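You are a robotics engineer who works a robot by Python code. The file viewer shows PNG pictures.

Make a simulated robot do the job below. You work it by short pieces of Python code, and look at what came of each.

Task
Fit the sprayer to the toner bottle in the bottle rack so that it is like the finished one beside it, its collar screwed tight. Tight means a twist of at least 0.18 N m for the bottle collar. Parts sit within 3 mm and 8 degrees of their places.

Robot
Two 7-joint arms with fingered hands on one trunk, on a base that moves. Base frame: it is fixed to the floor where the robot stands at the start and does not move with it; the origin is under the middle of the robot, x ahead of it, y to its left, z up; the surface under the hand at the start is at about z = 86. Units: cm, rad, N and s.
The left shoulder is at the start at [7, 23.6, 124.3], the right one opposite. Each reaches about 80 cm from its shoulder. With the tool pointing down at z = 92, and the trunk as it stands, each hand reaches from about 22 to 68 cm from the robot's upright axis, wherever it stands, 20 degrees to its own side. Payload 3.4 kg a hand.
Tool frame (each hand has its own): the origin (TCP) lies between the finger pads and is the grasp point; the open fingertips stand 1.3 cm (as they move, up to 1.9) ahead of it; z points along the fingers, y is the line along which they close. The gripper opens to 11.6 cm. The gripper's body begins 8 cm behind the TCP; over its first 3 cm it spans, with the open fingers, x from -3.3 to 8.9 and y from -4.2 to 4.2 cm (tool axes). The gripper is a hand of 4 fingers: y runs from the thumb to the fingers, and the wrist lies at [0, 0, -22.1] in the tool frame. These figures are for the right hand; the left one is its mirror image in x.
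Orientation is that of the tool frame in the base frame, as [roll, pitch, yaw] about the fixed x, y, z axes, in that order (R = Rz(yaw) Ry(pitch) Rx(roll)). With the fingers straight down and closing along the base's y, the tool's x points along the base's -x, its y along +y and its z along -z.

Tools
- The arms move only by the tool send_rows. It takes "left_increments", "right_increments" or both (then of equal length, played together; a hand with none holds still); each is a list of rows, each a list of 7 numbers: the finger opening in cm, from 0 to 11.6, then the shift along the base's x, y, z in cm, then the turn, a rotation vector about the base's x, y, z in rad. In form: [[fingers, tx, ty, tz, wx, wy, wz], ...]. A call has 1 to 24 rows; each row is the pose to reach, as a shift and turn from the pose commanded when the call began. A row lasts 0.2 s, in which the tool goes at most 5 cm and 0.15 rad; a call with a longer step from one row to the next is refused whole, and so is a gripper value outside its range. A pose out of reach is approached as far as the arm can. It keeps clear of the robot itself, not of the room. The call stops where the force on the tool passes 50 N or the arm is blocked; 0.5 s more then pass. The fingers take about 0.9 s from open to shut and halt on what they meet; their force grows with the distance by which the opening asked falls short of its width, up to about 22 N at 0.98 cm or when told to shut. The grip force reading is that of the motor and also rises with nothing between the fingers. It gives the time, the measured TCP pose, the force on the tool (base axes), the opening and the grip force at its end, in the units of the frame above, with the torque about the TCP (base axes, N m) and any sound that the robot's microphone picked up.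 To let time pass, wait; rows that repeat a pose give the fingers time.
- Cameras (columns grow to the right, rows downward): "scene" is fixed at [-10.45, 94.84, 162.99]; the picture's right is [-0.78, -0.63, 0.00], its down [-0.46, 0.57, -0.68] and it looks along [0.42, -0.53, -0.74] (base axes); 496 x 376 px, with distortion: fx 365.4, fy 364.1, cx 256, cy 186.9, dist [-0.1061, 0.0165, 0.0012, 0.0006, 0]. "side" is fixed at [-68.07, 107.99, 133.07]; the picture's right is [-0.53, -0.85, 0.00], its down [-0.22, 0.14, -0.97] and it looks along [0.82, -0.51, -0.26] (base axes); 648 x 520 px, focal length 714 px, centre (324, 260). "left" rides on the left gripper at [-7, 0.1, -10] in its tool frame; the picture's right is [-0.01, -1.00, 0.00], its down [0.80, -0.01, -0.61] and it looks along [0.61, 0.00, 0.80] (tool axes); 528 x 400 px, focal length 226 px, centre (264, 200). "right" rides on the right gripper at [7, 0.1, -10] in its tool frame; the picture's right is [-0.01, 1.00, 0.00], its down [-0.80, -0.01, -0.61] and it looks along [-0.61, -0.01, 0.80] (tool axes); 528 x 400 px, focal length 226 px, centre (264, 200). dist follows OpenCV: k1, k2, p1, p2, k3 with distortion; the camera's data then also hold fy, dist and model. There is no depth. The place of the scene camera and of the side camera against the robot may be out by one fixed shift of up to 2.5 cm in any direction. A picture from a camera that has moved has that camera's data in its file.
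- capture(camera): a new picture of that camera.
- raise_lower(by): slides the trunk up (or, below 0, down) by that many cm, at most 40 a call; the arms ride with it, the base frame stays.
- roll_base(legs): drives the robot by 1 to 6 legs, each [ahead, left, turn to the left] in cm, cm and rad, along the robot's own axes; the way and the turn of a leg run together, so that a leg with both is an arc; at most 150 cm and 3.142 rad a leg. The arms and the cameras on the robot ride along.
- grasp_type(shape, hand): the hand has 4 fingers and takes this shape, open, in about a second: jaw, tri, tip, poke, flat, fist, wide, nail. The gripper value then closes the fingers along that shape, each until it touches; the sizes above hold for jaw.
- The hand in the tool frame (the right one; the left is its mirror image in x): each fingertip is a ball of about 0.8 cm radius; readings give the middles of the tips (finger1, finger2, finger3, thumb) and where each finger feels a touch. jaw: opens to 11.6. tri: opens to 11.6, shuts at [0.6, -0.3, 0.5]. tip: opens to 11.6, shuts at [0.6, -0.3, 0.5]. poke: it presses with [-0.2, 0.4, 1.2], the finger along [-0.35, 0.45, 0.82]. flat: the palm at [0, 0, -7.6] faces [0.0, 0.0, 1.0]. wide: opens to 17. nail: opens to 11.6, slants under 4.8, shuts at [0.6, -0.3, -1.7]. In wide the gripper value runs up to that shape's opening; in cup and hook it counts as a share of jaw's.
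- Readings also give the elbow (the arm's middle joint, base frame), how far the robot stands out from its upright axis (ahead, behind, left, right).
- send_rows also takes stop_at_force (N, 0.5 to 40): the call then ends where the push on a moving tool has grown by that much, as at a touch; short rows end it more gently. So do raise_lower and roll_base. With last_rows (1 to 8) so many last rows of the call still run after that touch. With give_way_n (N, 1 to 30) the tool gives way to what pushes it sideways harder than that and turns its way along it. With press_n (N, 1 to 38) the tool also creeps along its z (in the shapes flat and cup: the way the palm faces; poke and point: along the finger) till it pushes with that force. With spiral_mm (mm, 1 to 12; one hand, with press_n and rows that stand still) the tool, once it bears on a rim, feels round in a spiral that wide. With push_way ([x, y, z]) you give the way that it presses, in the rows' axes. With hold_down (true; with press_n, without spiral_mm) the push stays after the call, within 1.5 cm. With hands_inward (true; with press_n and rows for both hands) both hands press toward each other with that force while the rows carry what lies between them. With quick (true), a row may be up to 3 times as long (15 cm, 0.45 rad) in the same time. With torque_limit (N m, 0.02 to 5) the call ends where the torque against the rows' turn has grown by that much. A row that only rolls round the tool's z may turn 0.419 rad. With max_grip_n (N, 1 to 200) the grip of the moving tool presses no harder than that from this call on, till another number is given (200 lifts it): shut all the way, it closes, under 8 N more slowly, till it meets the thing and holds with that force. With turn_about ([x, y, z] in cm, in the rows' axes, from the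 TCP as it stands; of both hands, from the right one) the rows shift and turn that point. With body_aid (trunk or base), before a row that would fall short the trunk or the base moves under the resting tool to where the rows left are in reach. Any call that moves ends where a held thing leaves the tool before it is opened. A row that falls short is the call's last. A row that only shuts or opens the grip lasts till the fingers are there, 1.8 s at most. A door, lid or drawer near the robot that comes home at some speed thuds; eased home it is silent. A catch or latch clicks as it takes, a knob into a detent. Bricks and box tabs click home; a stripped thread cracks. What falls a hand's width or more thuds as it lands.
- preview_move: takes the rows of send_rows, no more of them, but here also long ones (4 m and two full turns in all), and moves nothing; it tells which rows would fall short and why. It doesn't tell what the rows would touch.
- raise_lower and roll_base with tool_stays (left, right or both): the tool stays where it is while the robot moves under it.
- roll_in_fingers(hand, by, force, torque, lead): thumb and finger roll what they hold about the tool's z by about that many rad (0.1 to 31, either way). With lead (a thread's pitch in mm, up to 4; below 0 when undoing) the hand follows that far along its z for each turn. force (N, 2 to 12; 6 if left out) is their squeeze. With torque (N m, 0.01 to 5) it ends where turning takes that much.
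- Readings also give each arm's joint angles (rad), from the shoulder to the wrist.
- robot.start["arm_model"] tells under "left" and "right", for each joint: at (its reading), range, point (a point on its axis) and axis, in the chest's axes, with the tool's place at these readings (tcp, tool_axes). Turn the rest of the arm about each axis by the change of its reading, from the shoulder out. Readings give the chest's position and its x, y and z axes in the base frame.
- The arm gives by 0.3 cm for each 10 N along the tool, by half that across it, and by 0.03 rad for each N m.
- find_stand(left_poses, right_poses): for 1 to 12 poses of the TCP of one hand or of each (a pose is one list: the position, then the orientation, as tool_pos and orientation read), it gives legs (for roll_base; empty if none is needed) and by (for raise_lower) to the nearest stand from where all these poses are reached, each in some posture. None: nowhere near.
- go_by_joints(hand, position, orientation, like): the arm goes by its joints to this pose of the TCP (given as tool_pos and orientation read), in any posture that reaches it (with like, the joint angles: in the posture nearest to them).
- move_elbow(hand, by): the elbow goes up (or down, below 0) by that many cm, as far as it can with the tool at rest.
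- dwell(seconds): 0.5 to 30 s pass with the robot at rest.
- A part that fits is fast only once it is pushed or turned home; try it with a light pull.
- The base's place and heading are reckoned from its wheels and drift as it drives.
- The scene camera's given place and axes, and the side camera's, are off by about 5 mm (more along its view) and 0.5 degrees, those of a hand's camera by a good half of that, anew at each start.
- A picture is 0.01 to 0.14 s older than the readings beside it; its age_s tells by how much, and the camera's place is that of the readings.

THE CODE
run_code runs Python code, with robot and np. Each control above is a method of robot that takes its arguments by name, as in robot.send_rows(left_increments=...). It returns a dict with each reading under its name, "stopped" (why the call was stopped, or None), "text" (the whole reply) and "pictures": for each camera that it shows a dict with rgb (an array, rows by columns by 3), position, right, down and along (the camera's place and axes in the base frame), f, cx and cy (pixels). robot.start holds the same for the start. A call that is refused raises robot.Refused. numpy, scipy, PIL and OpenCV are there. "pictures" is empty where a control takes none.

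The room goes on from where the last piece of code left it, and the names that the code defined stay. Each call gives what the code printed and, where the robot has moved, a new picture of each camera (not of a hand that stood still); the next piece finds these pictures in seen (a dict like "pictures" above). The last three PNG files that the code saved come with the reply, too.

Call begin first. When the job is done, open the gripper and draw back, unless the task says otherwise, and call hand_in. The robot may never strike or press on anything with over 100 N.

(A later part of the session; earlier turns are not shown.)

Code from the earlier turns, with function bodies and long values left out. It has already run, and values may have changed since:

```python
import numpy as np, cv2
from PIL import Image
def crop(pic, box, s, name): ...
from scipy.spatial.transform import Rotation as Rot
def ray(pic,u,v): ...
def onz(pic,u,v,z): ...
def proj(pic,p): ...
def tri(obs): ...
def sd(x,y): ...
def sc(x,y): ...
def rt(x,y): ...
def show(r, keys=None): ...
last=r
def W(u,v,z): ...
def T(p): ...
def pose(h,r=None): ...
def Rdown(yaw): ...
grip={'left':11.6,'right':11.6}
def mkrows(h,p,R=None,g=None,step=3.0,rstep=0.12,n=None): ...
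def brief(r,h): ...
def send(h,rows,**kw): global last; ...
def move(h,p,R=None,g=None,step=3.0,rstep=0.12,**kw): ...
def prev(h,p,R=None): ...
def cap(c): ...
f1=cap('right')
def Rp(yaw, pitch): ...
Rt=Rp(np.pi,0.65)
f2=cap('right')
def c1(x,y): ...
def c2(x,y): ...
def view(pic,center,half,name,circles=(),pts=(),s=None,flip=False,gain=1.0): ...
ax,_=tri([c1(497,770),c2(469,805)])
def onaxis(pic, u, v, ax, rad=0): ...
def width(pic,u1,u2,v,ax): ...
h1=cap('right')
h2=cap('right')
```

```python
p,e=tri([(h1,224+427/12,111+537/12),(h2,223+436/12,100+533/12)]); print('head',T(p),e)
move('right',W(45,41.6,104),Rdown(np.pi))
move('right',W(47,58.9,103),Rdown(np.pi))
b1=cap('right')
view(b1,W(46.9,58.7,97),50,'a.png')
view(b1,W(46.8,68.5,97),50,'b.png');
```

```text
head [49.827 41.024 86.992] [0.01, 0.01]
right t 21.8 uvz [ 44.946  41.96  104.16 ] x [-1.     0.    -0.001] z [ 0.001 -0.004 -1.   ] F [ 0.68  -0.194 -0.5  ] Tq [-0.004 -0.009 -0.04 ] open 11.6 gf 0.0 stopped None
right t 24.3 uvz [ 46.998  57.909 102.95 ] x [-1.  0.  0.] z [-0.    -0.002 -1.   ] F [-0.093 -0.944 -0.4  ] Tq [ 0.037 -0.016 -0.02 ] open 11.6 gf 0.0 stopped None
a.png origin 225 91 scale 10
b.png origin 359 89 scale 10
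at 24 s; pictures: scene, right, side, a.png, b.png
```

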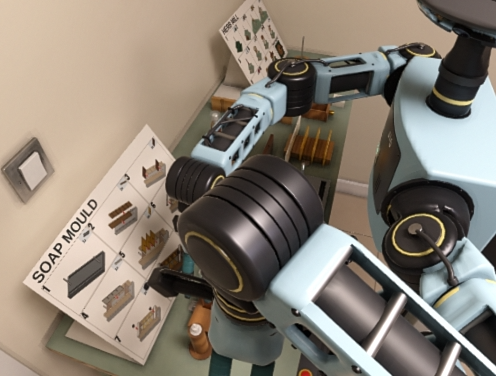

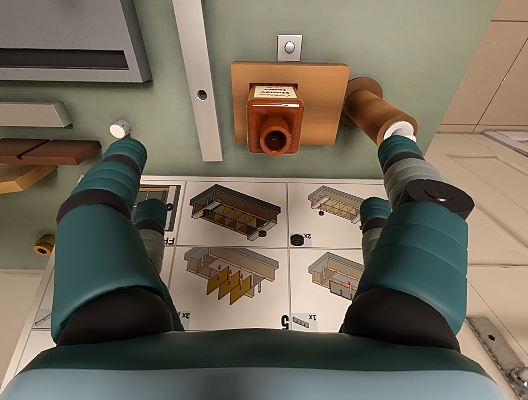

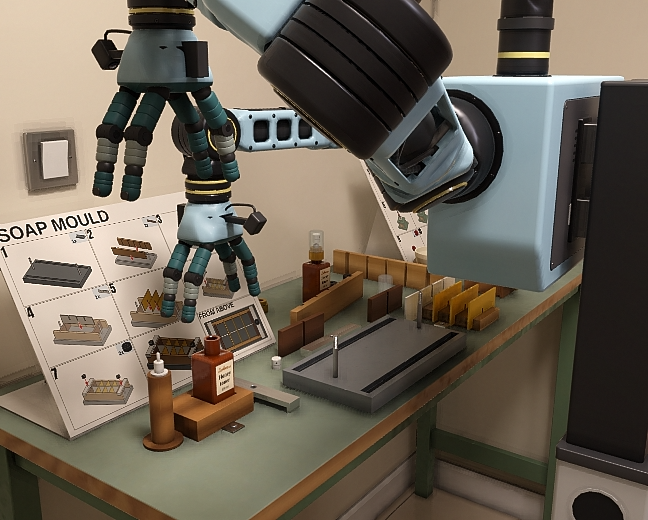

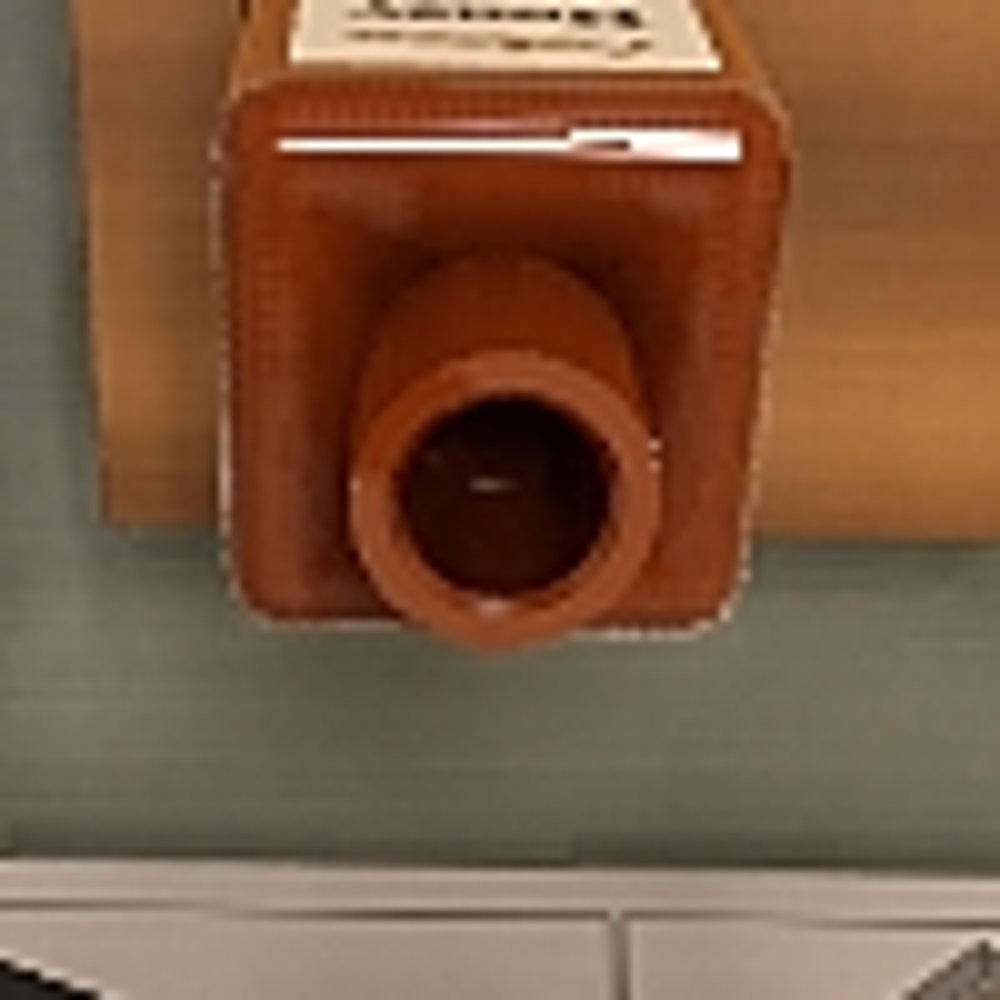

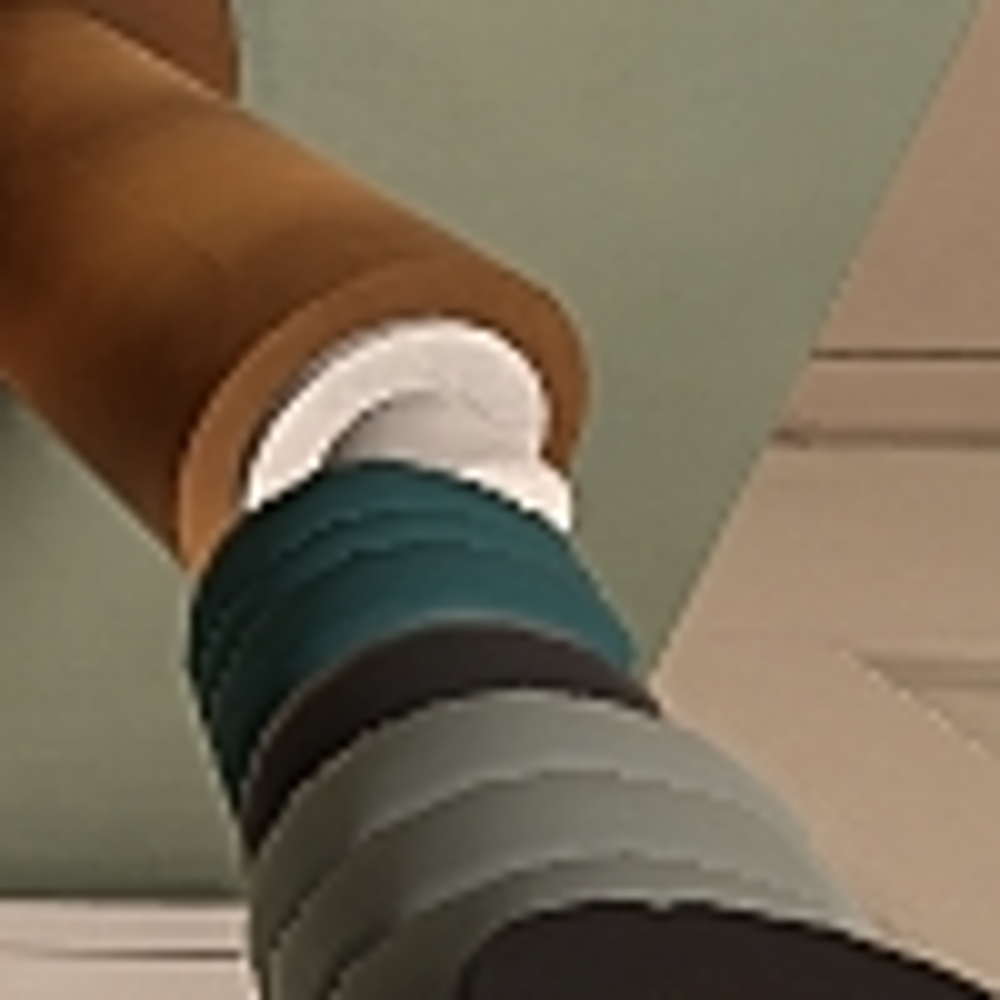

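```python
print(last['text'])
move('right',W(47,48,104),Rdown(np.pi))
Robs=Rp(-np.pi/2,0.65)
prev('right',W(47,48,104),Robs)
```

```text
clock: 24.3
left_tool_pos: [-1.06, 84.56, 122.92]
left_orientation: [-3.141, -0.002, -2.72]
left_wrist_force: [-0.9, 0.1, -0.9]
left_wrist_torque: [0.01, 0.02, 0.01]
left_opening: 11.58
left_finger_force: 0.2
left_shape: jaw
left_fingertips: [[-1.86, 6.62, 0.56], [1.89, 6.6, 0.54], [1.91, -6.66, 0.5], [-1.96, -6.62, 0.52]]
left_joint angles: [0.981, 2.039, -0.368, 2.201, -0.942, 1.911, -1.138]
left_elbow: [-29.02, 82.04, 133.59]
right_tool_pos: [19.3, 72.04, 102.95]
right_orientation: [-3.14, 0.0, -2.722]
right_wrist_force: [0.3, -0.9, -0.4]
right_wrist_torque: [0.04, 0.0, -0.02]
right_opening: 11.6
right_finger_force: 0.0
right_shape: jaw
right_fingertips: [[1.88, 6.65, 0.48], [-2.01, 6.73, 0.48], [-1.9, -6.58, 0.45], [1.83, -6.59, 0.47]]
right_joint angles: [1.555, -0.403, -1.545, 0.995, 1.539, -1.59, -0.169]
right_elbow: [24.1, 41.49, 124.75]
right hand out of reach, approached as far as the arm can: row 6 (row 6: joint 2 at its end (1 is at the shoulder); short by 0.5 cm and 0.0 rad)
right joints allow a turn about the tool's z of: [3.142, -2.793]
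trunk travel left (down, up): [-75.5, 18.5]
robot x, y, heading: [-8.18, 38.79, 0.427]
stands out: [43.4, 26.3, 56.1, 30.2]
chest position: [-8.28, 38.72, 124.82]
chest axes: [[0.9121, 0.41, -0.0017], [-0.41, 0.9121, -0.0022], [0.0007, 0.0027, 1.0]]
right t 25.6 uvz [ 47.299  48.235 104.13 ] x [-1.     0.    -0.001] z [ 0.001 -0.002 -1.   ] F [-0.243  0.437 -0.6  ] Tq [-0.026 -0.01   0.   ] open 11.6 gf 0.0 stopped None
every row is in reach
right fingertips at the last pose, as now bent (base frame): [[17.8, 59.1, 102.3], [16.6, 61.8, 104.6], [28.7, 67.2, 104.5], [29.9, 64.4, 102.2]]
at 26 s; pictures: scene, right, side
```

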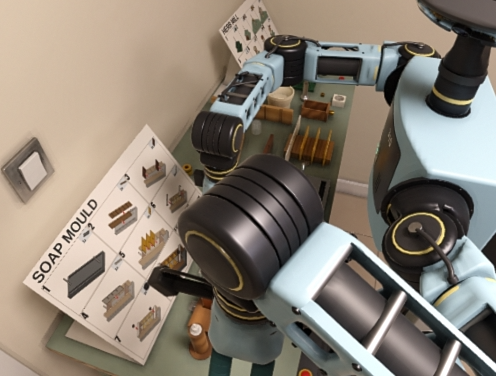

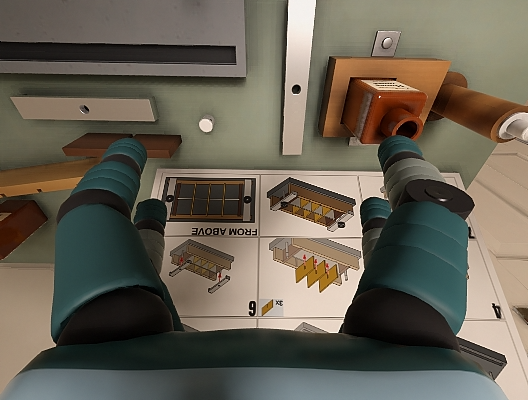

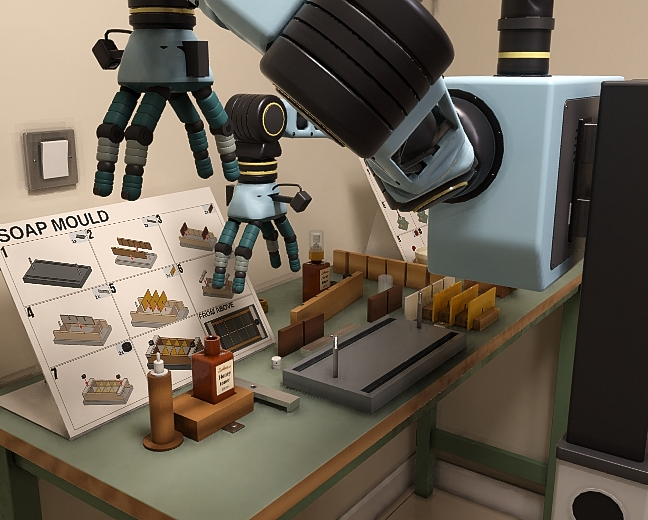

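```python
move('right',W(47,48,104),Robs)
move('right',W(46,51,98),Robs)
o1=cap('right')
view(o1,W(47,58.7,97),60,'a.png')
r=robot.grasp_type(shape='tip',hand='left'); last=r
print(r['left_fingertips'], r['left_opening'])
prev('left',W(46.8,68.5,106),Rdown(np.pi))
```

```text
right t 29.0 uvz [ 46.995  47.922 103.89 ] x [-0.007 -0.795 -0.606] z [-0.007  0.606 -0.795] F [-0.183  0.082 -1.3  ] Tq [ 0.005 -0.013 -0.03 ] open 11.6 gf 0.0 stopped None
right t 30.0 uvz [46.046 50.996 97.75 ] x [-0.003 -0.795 -0.607] z [-0.001  0.607 -0.795] F [ 0.447  0.02  -0.1  ] Tq [-0.023  0.021  0.   ] open 11.6 gf 0.0 stopped None
a.png origin 194 149 scale 8
[[-1.86, 6.62, 0.56], [1.89, 6.6, 0.54], [1.91, -6.66, 0.5], [-1.96, -6.62, 0.52]] 11.58
every row is in reach
left fingertips at the last pose, as now bent (base frame): [[13.7, 88.2, 105.6], [10.3, 86.7, 105.6], [15.7, 74.6, 105.6], [19.1, 76.2, 105.6]]
at 31 s; pictures: scene, right, side, a.png
```

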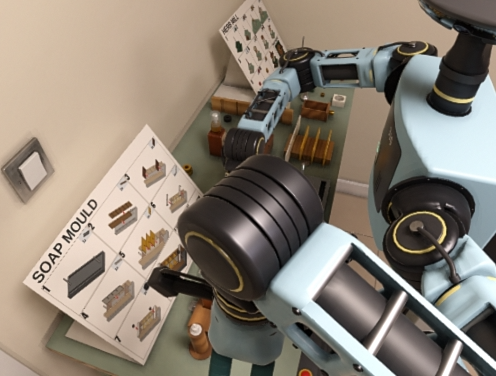

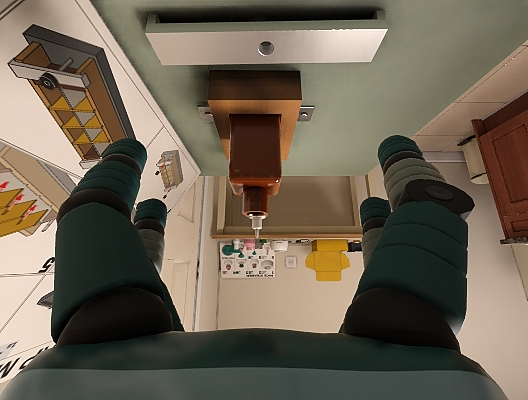

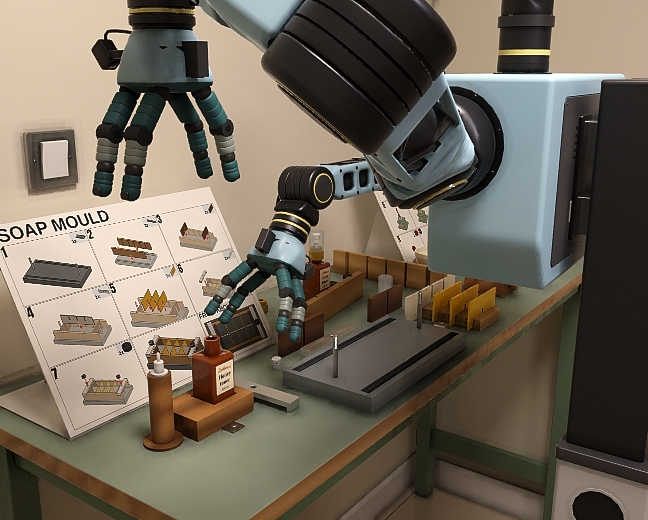

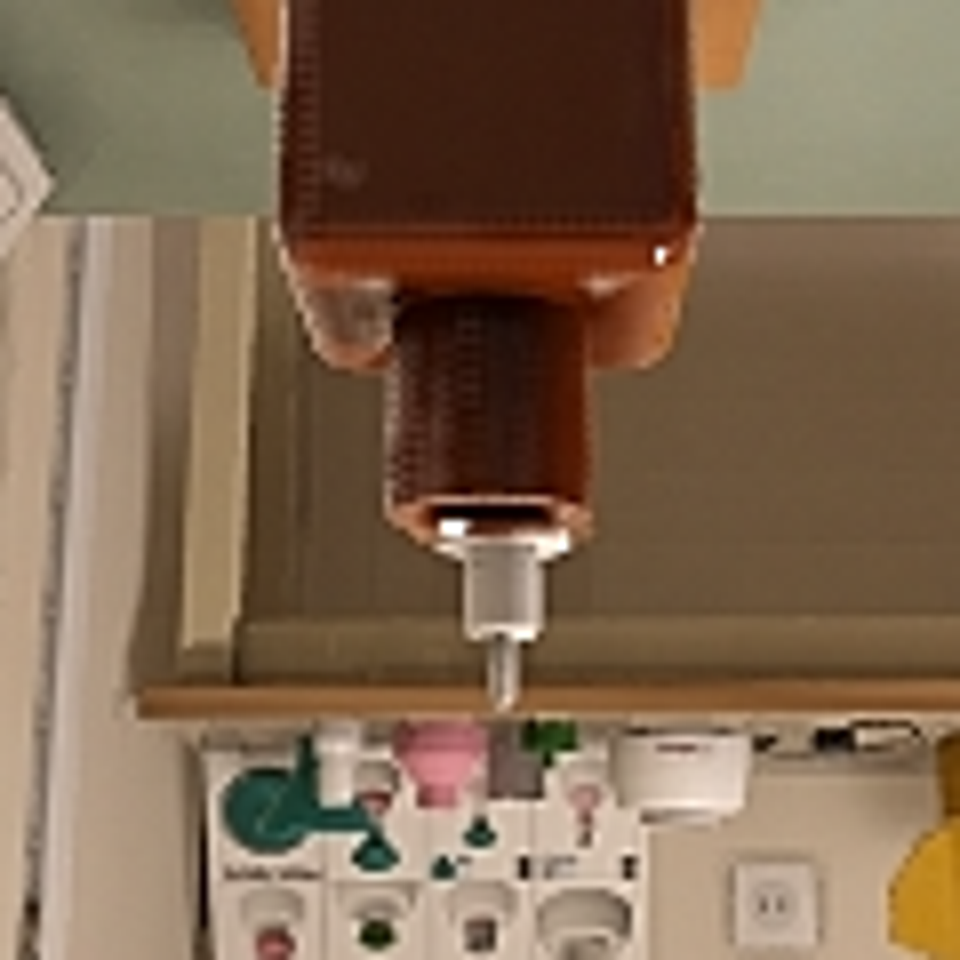

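```python
p,e=tri([(b1,225+505/10,91+497/10),(o1,194+488/8,149+519/8)]); print('mouth',T(p),e); mouth=p
for g in [6,4,3,2,1.2,0.5]:
    r=send('left',[[g,0,0,0,0,0,0]]); print(r['left_fingertips'])
r=send('left',[[4,0,0,0,0,0,0]])
move('left',W(46.8,68.5,112),Rdown(np.pi))
move('left',W(46.8,68.5,104),Rdown(np.pi))
l1=cap('left')
view(l1,W(47,68.5,97),50,'a.png');
```

```text
mouth [46.849 58.716 97.36 ] [0.11, 0.11]
left t 33.5 uvz [ 33.354  77.484 123.11 ] x [-1.    -0.002  0.002] z [-0.002 -0.001 -1.   ] F [0.082 0.183 0.8  ] Tq [-0.004 -0.009 -0.04 ] open 5.93 gf 0.1 stopped None
[[-1.81, 3.81, 0.51], [1.94, 3.76, 0.57], [1.91, -3.79, 0.55], [-1.93, -3.83, 0.33]]
left t 34.8 uvz [ 33.345  77.488 123.11 ] x [-1.    -0.002  0.002] z [-0.002 -0.001 -1.   ] F [0.132 0.051 0.   ] Tq [ 0.009 -0.004  0.04 ] open 3.99 gf 0.1 stopped None
[[-1.89, 2.67, 0.42], [1.84, 2.67, 0.41], [1.98, -2.75, 0.39], [-1.86, -2.75, 0.48]]
left t 35.9 uvz [ 33.345  77.488 123.11 ] x [-1.    -0.002  0.002] z [-0.002 -0.001 -1.   ] F [-0.142  0.173  0.1  ] Tq [-0.001  0.022  0.02 ] open 2.98 gf 0.1 stopped None
[[-1.96, 2.23, 0.45], [1.89, 2.19, 0.4], [1.92, -2.15, 0.42], [-1.89, -2.33, 0.52]]
left t 36.8 uvz [ 33.345  77.488 123.11 ] x [-1.    -0.002  0.002] z [-0.002 -0.001 -1.   ] F [-0.01   0.223 -0.5  ] Tq [ 0.005 -0.013  0.   ] open 1.87 gf 0.1 stopped None
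[[-1.88, 1.67, 0.52], [1.92, 1.67, 0.5], [1.93, -1.78, 0.55], [-1.83, -1.74, 0.55]]
left t 38.0 uvz [ 33.345  77.488 123.11 ] x [-1.    -0.002  0.002] z [-0.002 -0.001 -1.   ] F [-0.478 -0.334  0.   ] Tq [ 0.027 -0.012  0.01 ] open 1.07 gf 0.1 stopped None
[[-1.88, 1.31, 0.5], [1.93, 1.33, 0.45], [1.94, -1.3, 0.46], [-1.93, -1.43, 0.45]]
left t 39.3 uvz [ 33.345  77.488 123.11 ] x [-1.    -0.002  0.002] z [-0.002 -0.001 -1.   ] F [-0.163 -0.365  0.7  ] Tq [ 0.004  0.009 -0.03 ] open 0.38 gf 0.1 stopped None
[[-1.87, 0.94, 0.42], [1.83, 0.85, 0.33], [1.88, -0.89, 0.35], [-1.93, -0.99, 0.43]]
left t 40.0 uvz [ 33.345  77.488 123.11 ] x [-1.    -0.002  0.002] z [-0.002 -0.001 -1.   ] F [-0.245 -0.548 -0.6  ] Tq [-0.019  0.03   0.   ] open 3.89 gf 0.1 stopped None
left t 42.0 uvz [ 46.494  68.626 111.89 ] x [-1.    -0.001  0.006] z [-0.006 -0.001 -1.   ] F [-0.041 -0.091 -0.2  ] Tq [ 0.018 -0.008  0.   ] open 3.91 gf 0.0 stopped None
left t 43.1 uvz [ 47.178  68.343 103.87 ] x [-1.    -0.002  0.   ] z [-0.     0.003 -1.   ] F [ 0.285  0.639 -0.2  ] Tq [-0.004 -0.009 -0.03 ] open 3.91 gf 0.0 stopped None
a.png origin 210 91 scale 10
at 43 s; pictures: scene, left, side, a.png
```

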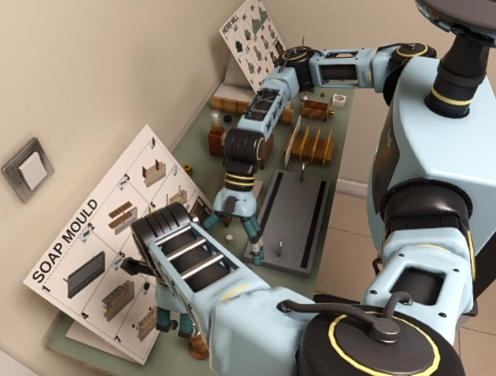

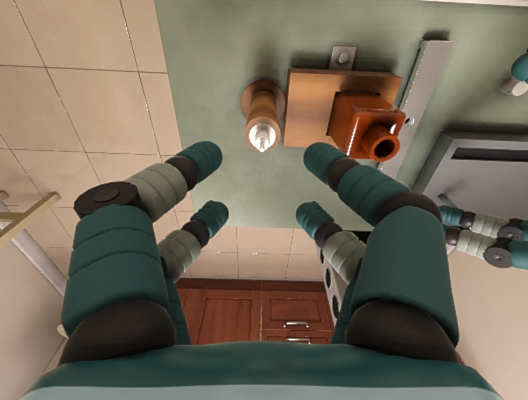

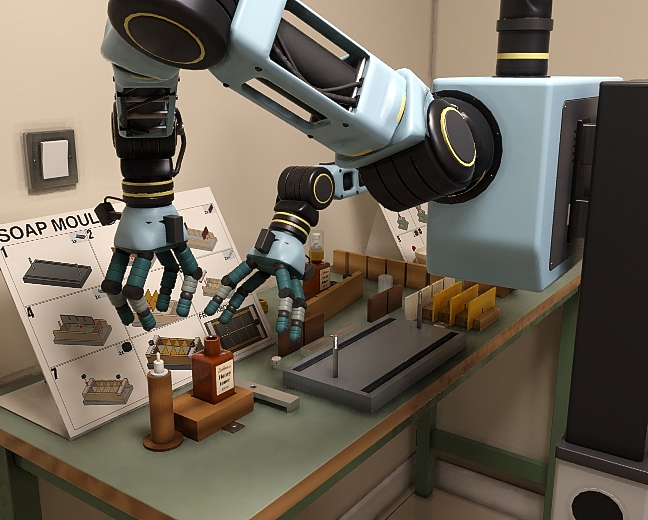

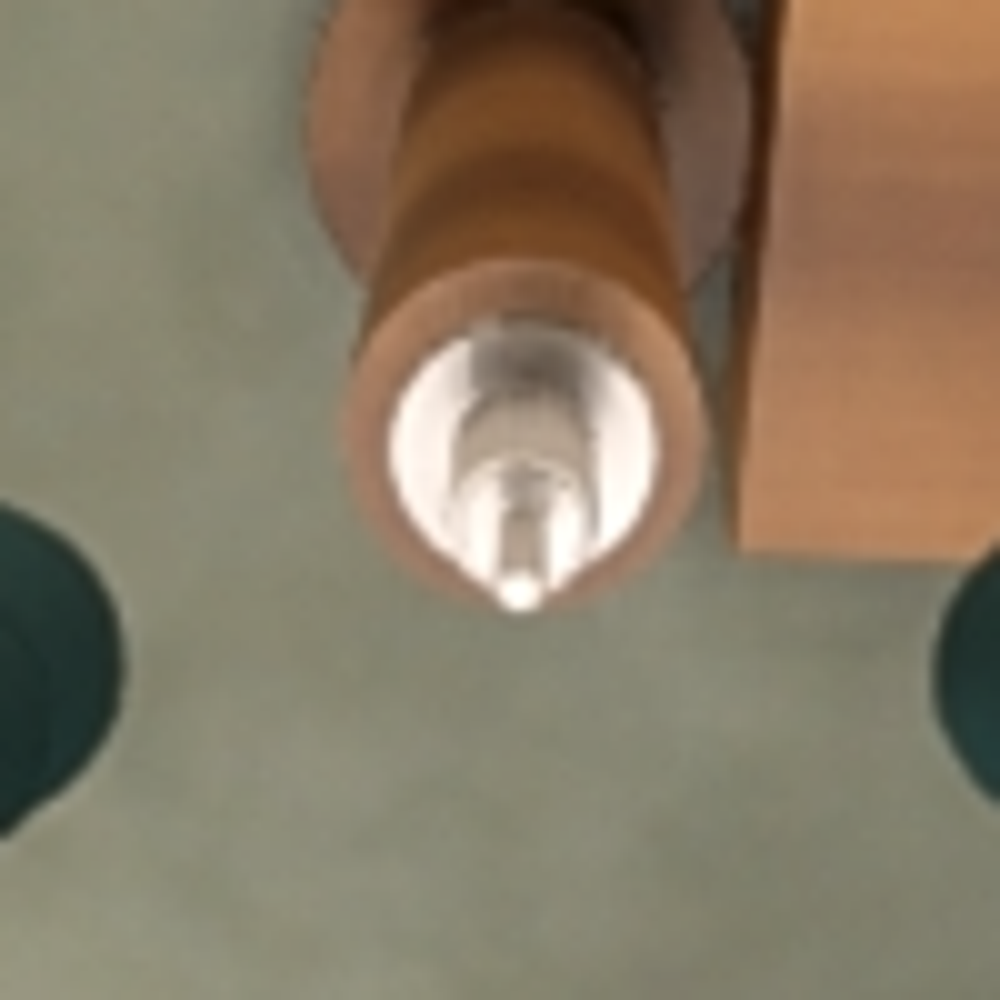

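```python
print(last['text'])
for sh in ['nail','tri','tip']:
    r=robot.grasp_type(shape=sh,hand='left'); last=r; print(sh, r['left_shape'], r['left_opening'], r['left_fingertips'])
    if sh=='tip': print(r['text']); break
    for g in [4,2,0.5]:
        r=send('left',[[g,0,0,0,0,0,0]]); print(r['left_fingertips'])
    Image.fromarray(cap('left')['rgb']).resize((1056,800),Image.BICUBIC).save(sh+'.png')
grip['left']=11.6
```

```text
clock: 43.1
left_tool_pos: [15.21, 81.64, 103.87]
left_orientation: [3.139, 0.0, -2.72]
left_wrist_force: [0.0, 0.7, -0.2]
left_wrist_torque: [0.0, -0.01, -0.03]
left_opening: 3.91
left_finger_force: 0.0
left_shape: tip
left_fingertips: [[-1.96, 2.8, 0.56], [1.91, 2.79, 0.36], [1.82, -2.83, 0.45], [-1.92, -2.82, 0.52]]
left_joint angles: [-0.417, 2.187, 0.278, 2.154, -1.187, 1.108, -0.862]
left_elbow: [-12.22, 86.65, 138.83]
right_tool_pos: [21.17, 65.28, 97.67]
right_orientation: [3.14, 0.655, -1.157]
right_wrist_force: [0.8, 0.1, 0.0]
right_wrist_torque: [-0.02, -0.02, 0.0]
right_opening: 11.6
right_finger_force: 0.1
right_shape: jaw
right_fingertips: [[1.88, 6.65, 0.48], [-2.01, 6.73, 0.48], [-1.9, -6.58, 0.45], [1.83, -6.59, 0.47]]
right_joint angles: [1.272, 0.379, -1.571, 1.857, 1.339, -0.894, -1.679]
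right_elbow: [33.57, 23.38, 117.28]
left joints allow a turn about the tool's z of: [2.094, -4.014]
trunk travel left (down, up): [-75.5, 18.5]
robot x, y, heading: [-8.18, 38.8, 0.427]
stands out: [48.8, 26.3, 53.4, 36.1]
chest position: [-8.26, 38.51, 124.85]
chest axes: [[0.9121, 0.41, -0.0028], [-0.41, 0.9121, -0.0011], [0.0021, 0.0021, 1.0]]
nail nail 11.48 [[-1.91, 6.44, 0.51], [1.86, 6.43, 0.52], [1.87, -6.48, 0.49], [-1.94, -6.49, 0.45]]
left t 46.0 uvz [ 47.164  68.337 103.9  ] x [-1.    -0.002 -0.004] z [ 0.004  0.001 -1.   ] F [0.519 0.426 0.7  ] Tq [-0.026 -0.01  -0.01 ] open 3.89 gf 0.0 stopped None
[[-1.88, 2.57, -1.58], [1.89, 2.59, -1.63], [1.91, -2.6, -1.57], [-1.86, -2.67, -1.57]]
left t 47.5 uvz [ 47.164  68.337 103.9  ] x [-1.    -0.002 -0.004] z [ 0.004  0.001 -1.   ] F [ 0.192 -0.305 -0.4  ] Tq [0.008 0.018 0.   ] open 1.93 gf 0.1 stopped None
[[-1.94, 1.67, -1.77], [1.94, 1.67, -1.78], [1.89, -1.84, -1.88], [-1.93, -1.8, -1.71]]
left t 48.9 uvz [ 47.164  68.337 103.9  ] x [-1.    -0.002 -0.004] z [ 0.004  0.001 -1.   ] F [-0.651 -0.476  0.5  ] Tq [ 0.036  0.006 -0.03 ] open 0.4 gf 0.0 stopped None
[[-1.85, 0.88, -1.78], [1.84, 1.01, -1.76], [1.91, -0.92, -1.78], [-1.94, -1.01, -1.81]]
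tri tri 11.25 [[-1.88, 6.33, 0.44], [1.95, 6.31, 0.58], [1.85, -6.33, 0.53], [-1.87, -6.28, 0.46]]
left t 51.9 uvz [ 47.164  68.337 103.9  ] x [-1.    -0.002 -0.004] z [ 0.004  0.001 -1.   ] F [-0.132 -0.051  0.4  ] Tq [ 0.009 -0.004 -0.03 ] open 4.01 gf 0.0 stopped None
[[-1.91, 2.75, 0.47], [1.86, 2.74, 0.5], [1.89, -2.77, 0.46], [-1.94, -2.85, 0.37]]
left t 53.1 uvz [ 47.164  68.337 103.9  ] x [-1.    -0.002 -0.004] z [ 0.004  0.001 -1.   ] F [-0.6   -0.608 -0.2  ] Tq [-0.017 -0.014 -0.04 ] open 2.08 gf 0.0 stopped None
[[-1.93, 1.79, 0.49], [1.87, 1.91, 0.48], [1.91, -1.77, 0.42], [-1.92, -1.75, 0.45]]
left t 54.1 uvz [ 47.164  68.337 103.9  ] x [-1.    -0.002 -0.004] z [ 0.004  0.001 -1.   ] F [ 0.406 -0.072  0.1  ] Tq [0.004 0.009 0.04 ] open 0.38 gf 0.0 stopped None
[[-1.89, 0.81, 0.37], [1.85, 0.75, 0.52], [1.91, -0.79, 0.41], [-1.94, -0.78, 0.4]]
tip tip 11.45 [[-1.93, 6.43, 0.59], [1.88, 6.37, 0.49], [1.92, -6.44, 0.51], [-1.9, -6.51, 0.55]]
clock: 55.0
left_tool_pos: [15.2, 81.63, 103.9]
left_orientation: [3.141, 0.004, -2.72]
left_wrist_force: [-0.8, -0.6, 0.6]
left_wrist_torque: [0.04, 0.03, -0.01]
left_opening: 11.45
left_finger_force: 0.1
left_shape: tip
left_fingertips: [[-1.93, 6.43, 0.59], [1.88, 6.37, 0.49], [1.92, -6.44, 0.51], [-1.9, -6.51, 0.55]]
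left_joint angles: [-0.414, 2.185, 0.276, 2.155, -1.189, 1.107, -0.862]
left_elbow: [-12.54, 86.55, 138.83]
right_tool_pos: [21.15, 65.26, 97.68]
right_orientation: [3.14, 0.655, -1.157]
right_wrist_force: [-0.7, -0.3, -0.5]
right_wrist_torque: [0.05, -0.02, 0.01]
right_opening: 11.6
right_finger_force: 0.0
right_shape: jaw
right_fingertips: [[1.88, 6.65, 0.48], [-2.01, 6.73, 0.48], [-1.9, -6.58, 0.45], [1.83, -6.59, 0.47]]
right_joint angles: [1.272, 0.379, -1.569, 1.855, 1.339, -0.894, -1.679]
right_elbow: [33.57, 23.38, 117.28]
trunk travel left (down, up): [-75.5, 18.5]
robot x, y, heading: [-8.18, 38.79, 0.427]
stands out: [48.8, 26.3, 53.4, 36.1]
chest position: [-8.3, 38.49, 124.85]
chest axes: [[0.9121, 0.41, -0.0024], [-0.41, 0.9121, -0.0011], [0.0018, 0.002, 1.0]]
at 55 s; pictures: scene, left, side, nail.png, tri.png
```

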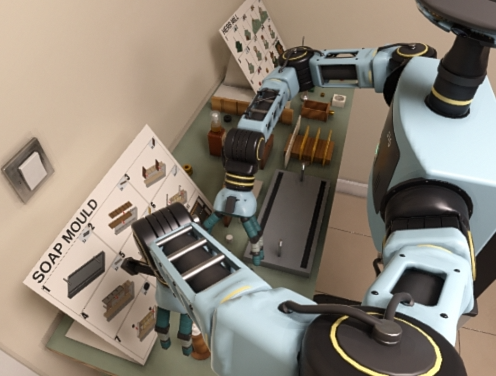

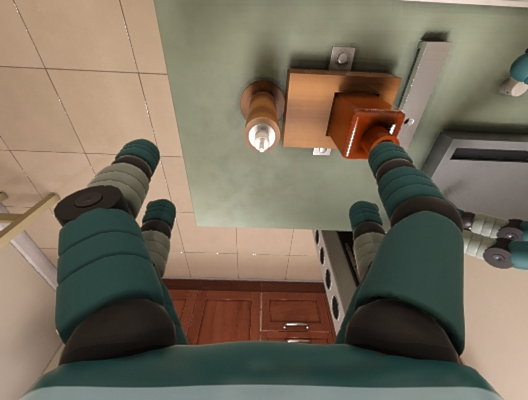

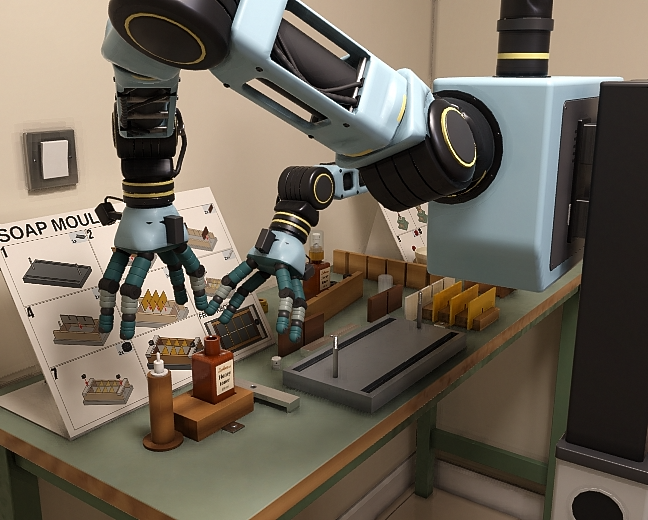

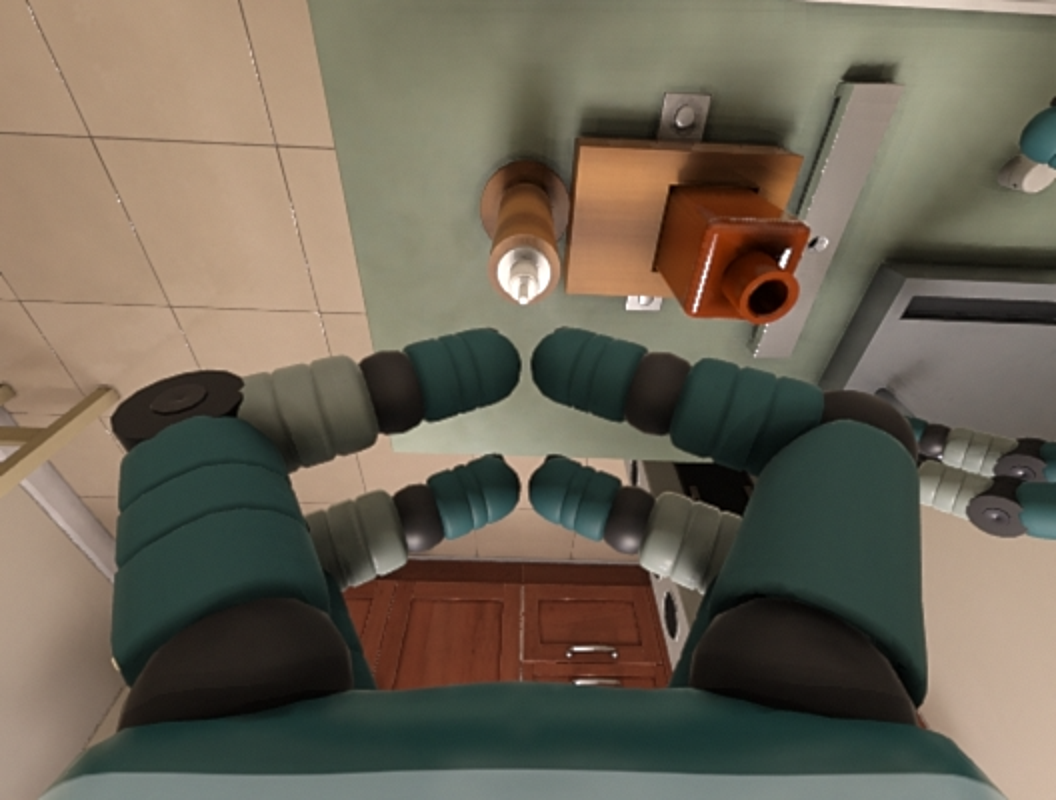

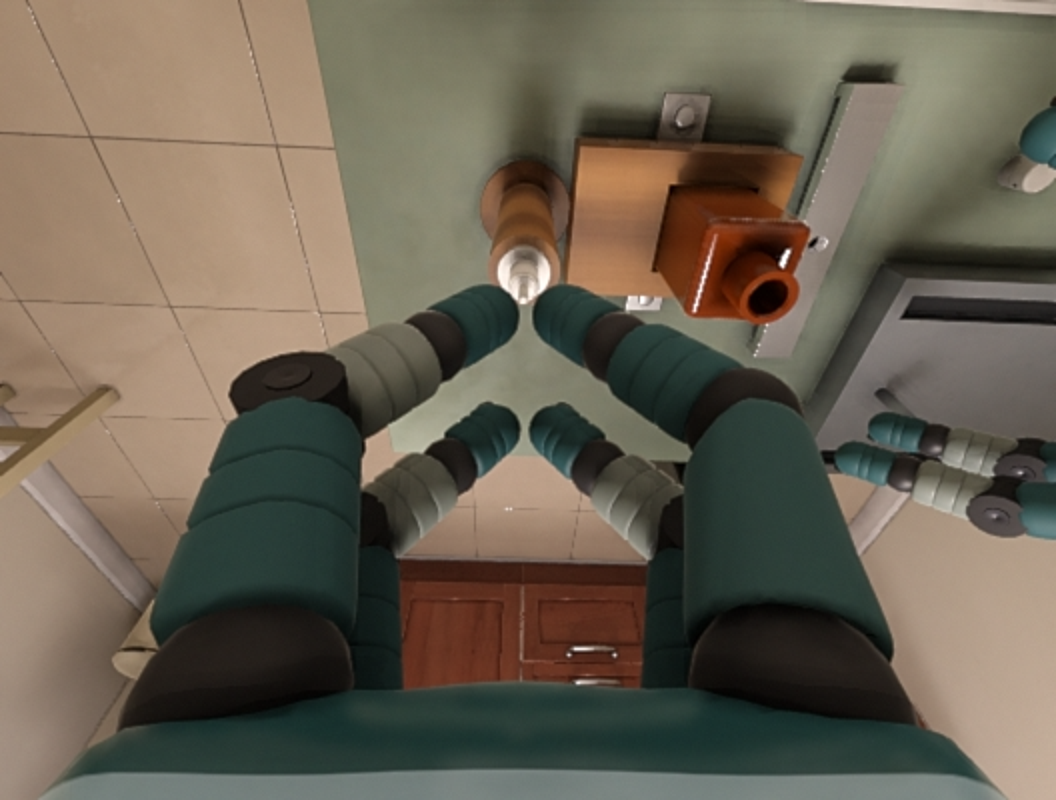

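```python
send('left',[[3.5,0,0,0,0,0,0]])
move('right',W(46,51,100.5),Robs)
move('left',W(43,68.4,102),Rdown(np.pi))
l2=cap('left'); o2=cap('right')
view(l2,W(46.8,68.5,97),40,'a.png')
view(o2,W(46.8,68.5,98),40,'b.png');
```

```text
left t 57.0 uvz [ 47.164  68.337 103.9  ] x [-1.    -0.002 -0.004] z [ 0.004  0.001 -1.   ] F [0.6   0.608 0.   ] Tq [0.011 0.05  0.   ] open 3.48 gf 0.0 stopped None
right t 57.8 uvz [ 46.091  50.801 100.57 ] x [ 0.005 -0.801 -0.599] z [-0.005  0.599 -0.801] F [ 0.233 -0.214 -0.6  ] Tq [0.022 0.001 0.01 ] open 11.6 gf 0.2 stopped None
left t 58.9 uvz [ 42.951  68.368 101.95 ] x [-1.    -0.002 -0.006] z [ 0.006  0.001 -1.   ] F [-0.437 -0.243  0.5  ] Tq [-0.026 -0.01   0.   ] open 3.52 gf 0.1 stopped None
a.png origin 219 54 scale 12
b.png origin 218 175 scale 12
at 59 s; pictures: scene, right, left, side, a.png, b.png
```

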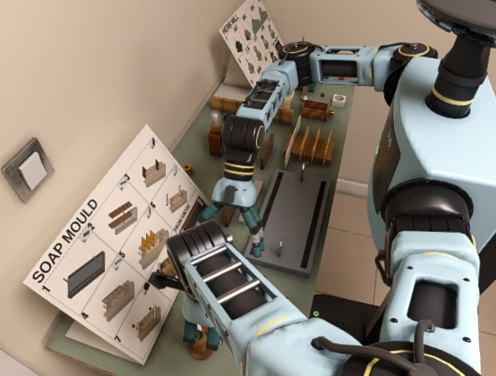

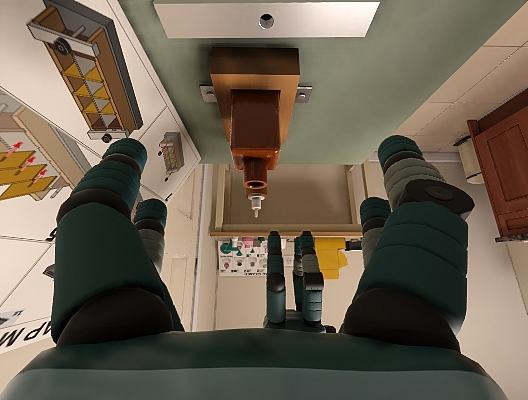

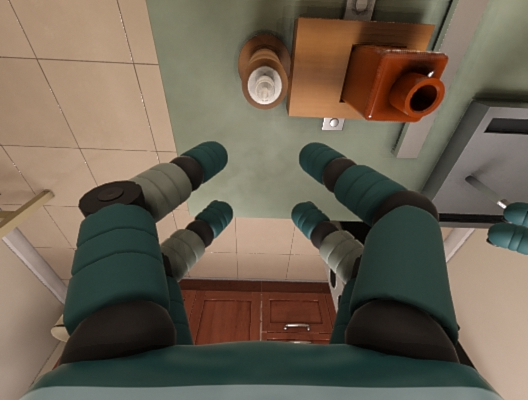

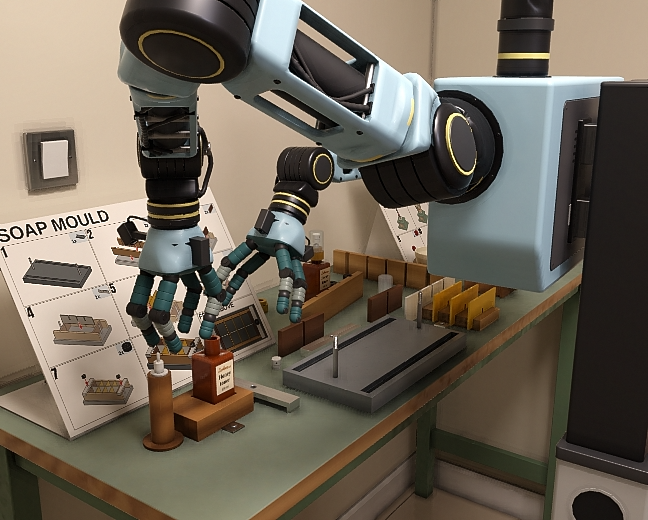

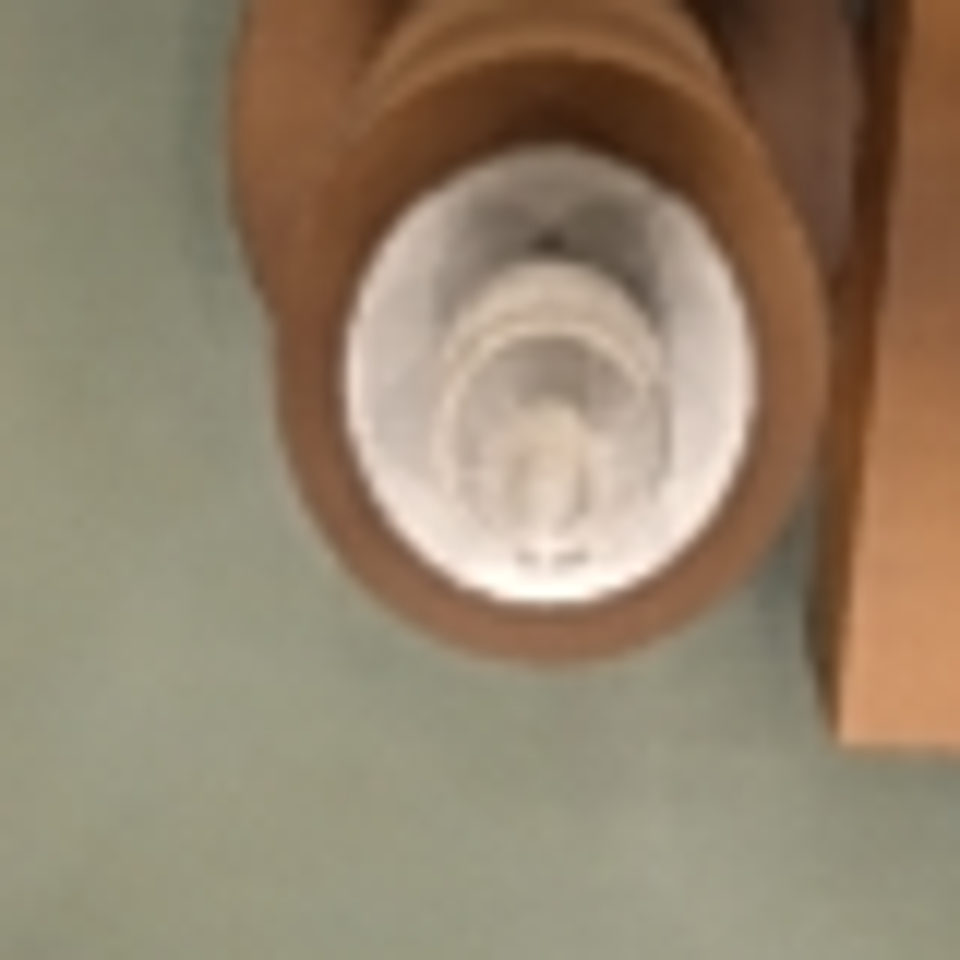

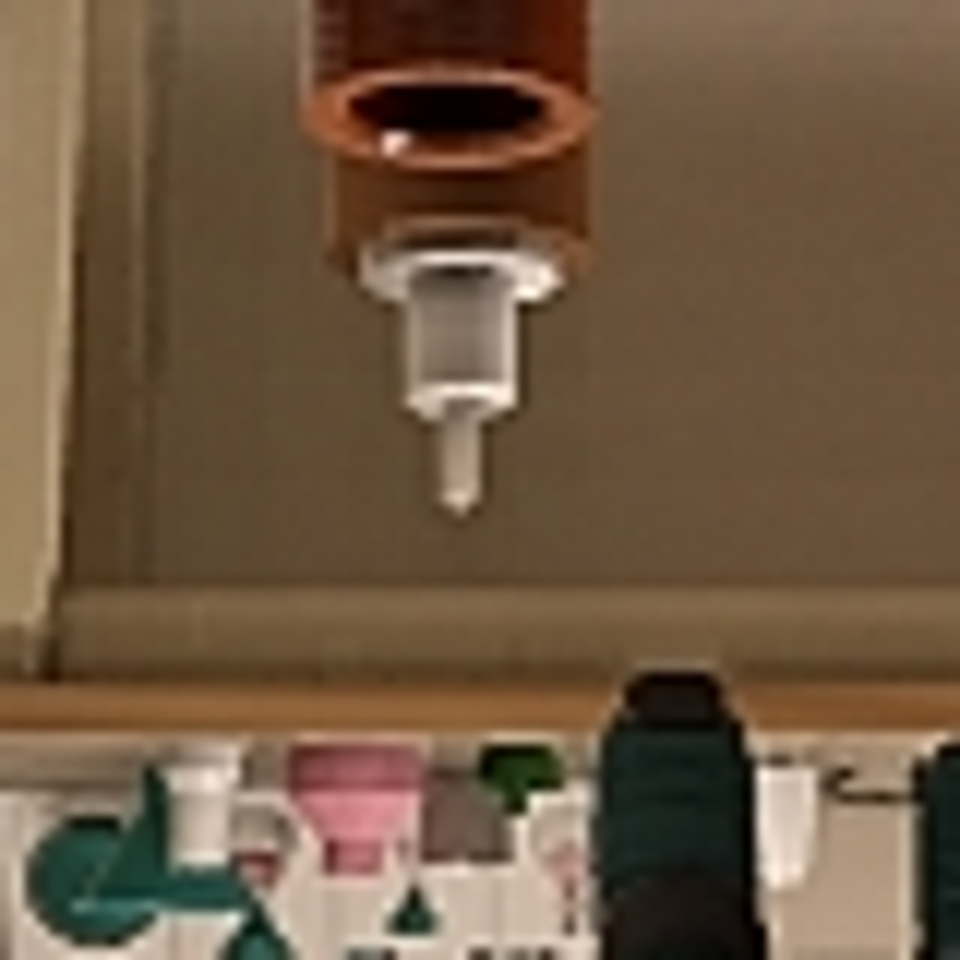

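```python
def tips(h,r=None):
    r=r or last
    p,R=pose(h,r); return p+R.apply(np.array(r[h+'_fingertips']))
fl_l1=(l1,210+524/10,91+455/10); fl_l2=(l2,219+551/12,54+380/12); fl_o2=(o2,218+461/12,175+275/12)
for n,o in dict(flangeL=[fl_l1,fl_l2],flangeAll=[fl_l1,fl_l2,fl_o2],tip=[(l1,210+519/10,91+592/10),(o2,218+460/12,175+505/12)],
                mouthL=[(l1,384.5,147),(l2,424,97)],mouthR=[(b1,225+505/10,91+497/10),(o1,194+488/8,149+519/8),(o2,218+448/12,175+115/12)]).items():
    p,e=tri(o); print(n,T(p),e)
pump,_=tri([fl_l1,fl_l2,fl_o2])
for y in (275,400,505): print(onaxis(o2,218+461/12,175+y/12,pump))
print('dia',width(o2,218+358/12,218+563/12,175+275/12,pump),width(o2,218+404/12,218+518/12,175+380/12,pump),width(o2,218+438/12,218+482/12,175+470/12,pump))
print(np.array([T(t) for t in tips('left')]))
view(o2,(285,260),50,'a.png',pts=tips('left'),gain=1.8)
view(l2,(264,185),80,'b.png',pts=tips('left'),gain=1.3);
```

```text
flangeL [47.185 68.194 96.521] [0.09, 0.09]
flangeAll [47.004 68.188 95.773] [0.14, 0.09, 0.06]
tip [46.973 68.289 98.382] [0.1, 0.1]
mouthL [46.978 58.897 97.937] [0.08, 0.08]
mouthR [46.852 58.71  97.316] [0.09, 0.13, 0.05]
95.7392047449706
97.17868396551927
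98.359169463382
dia 2.290789832261461 1.2606338782441893 0.4821150855297463
[[ 44.889  70.852 101.523]
 [ 41.07   70.866 101.48 ]
 [ 41.027  65.855 101.577]
 [ 44.848  65.782 101.43 ]]
a.png origin 235 210 scale 10
b.png origin 184 105 scale 6
at 59 s; pictures: a.png, b.png
```

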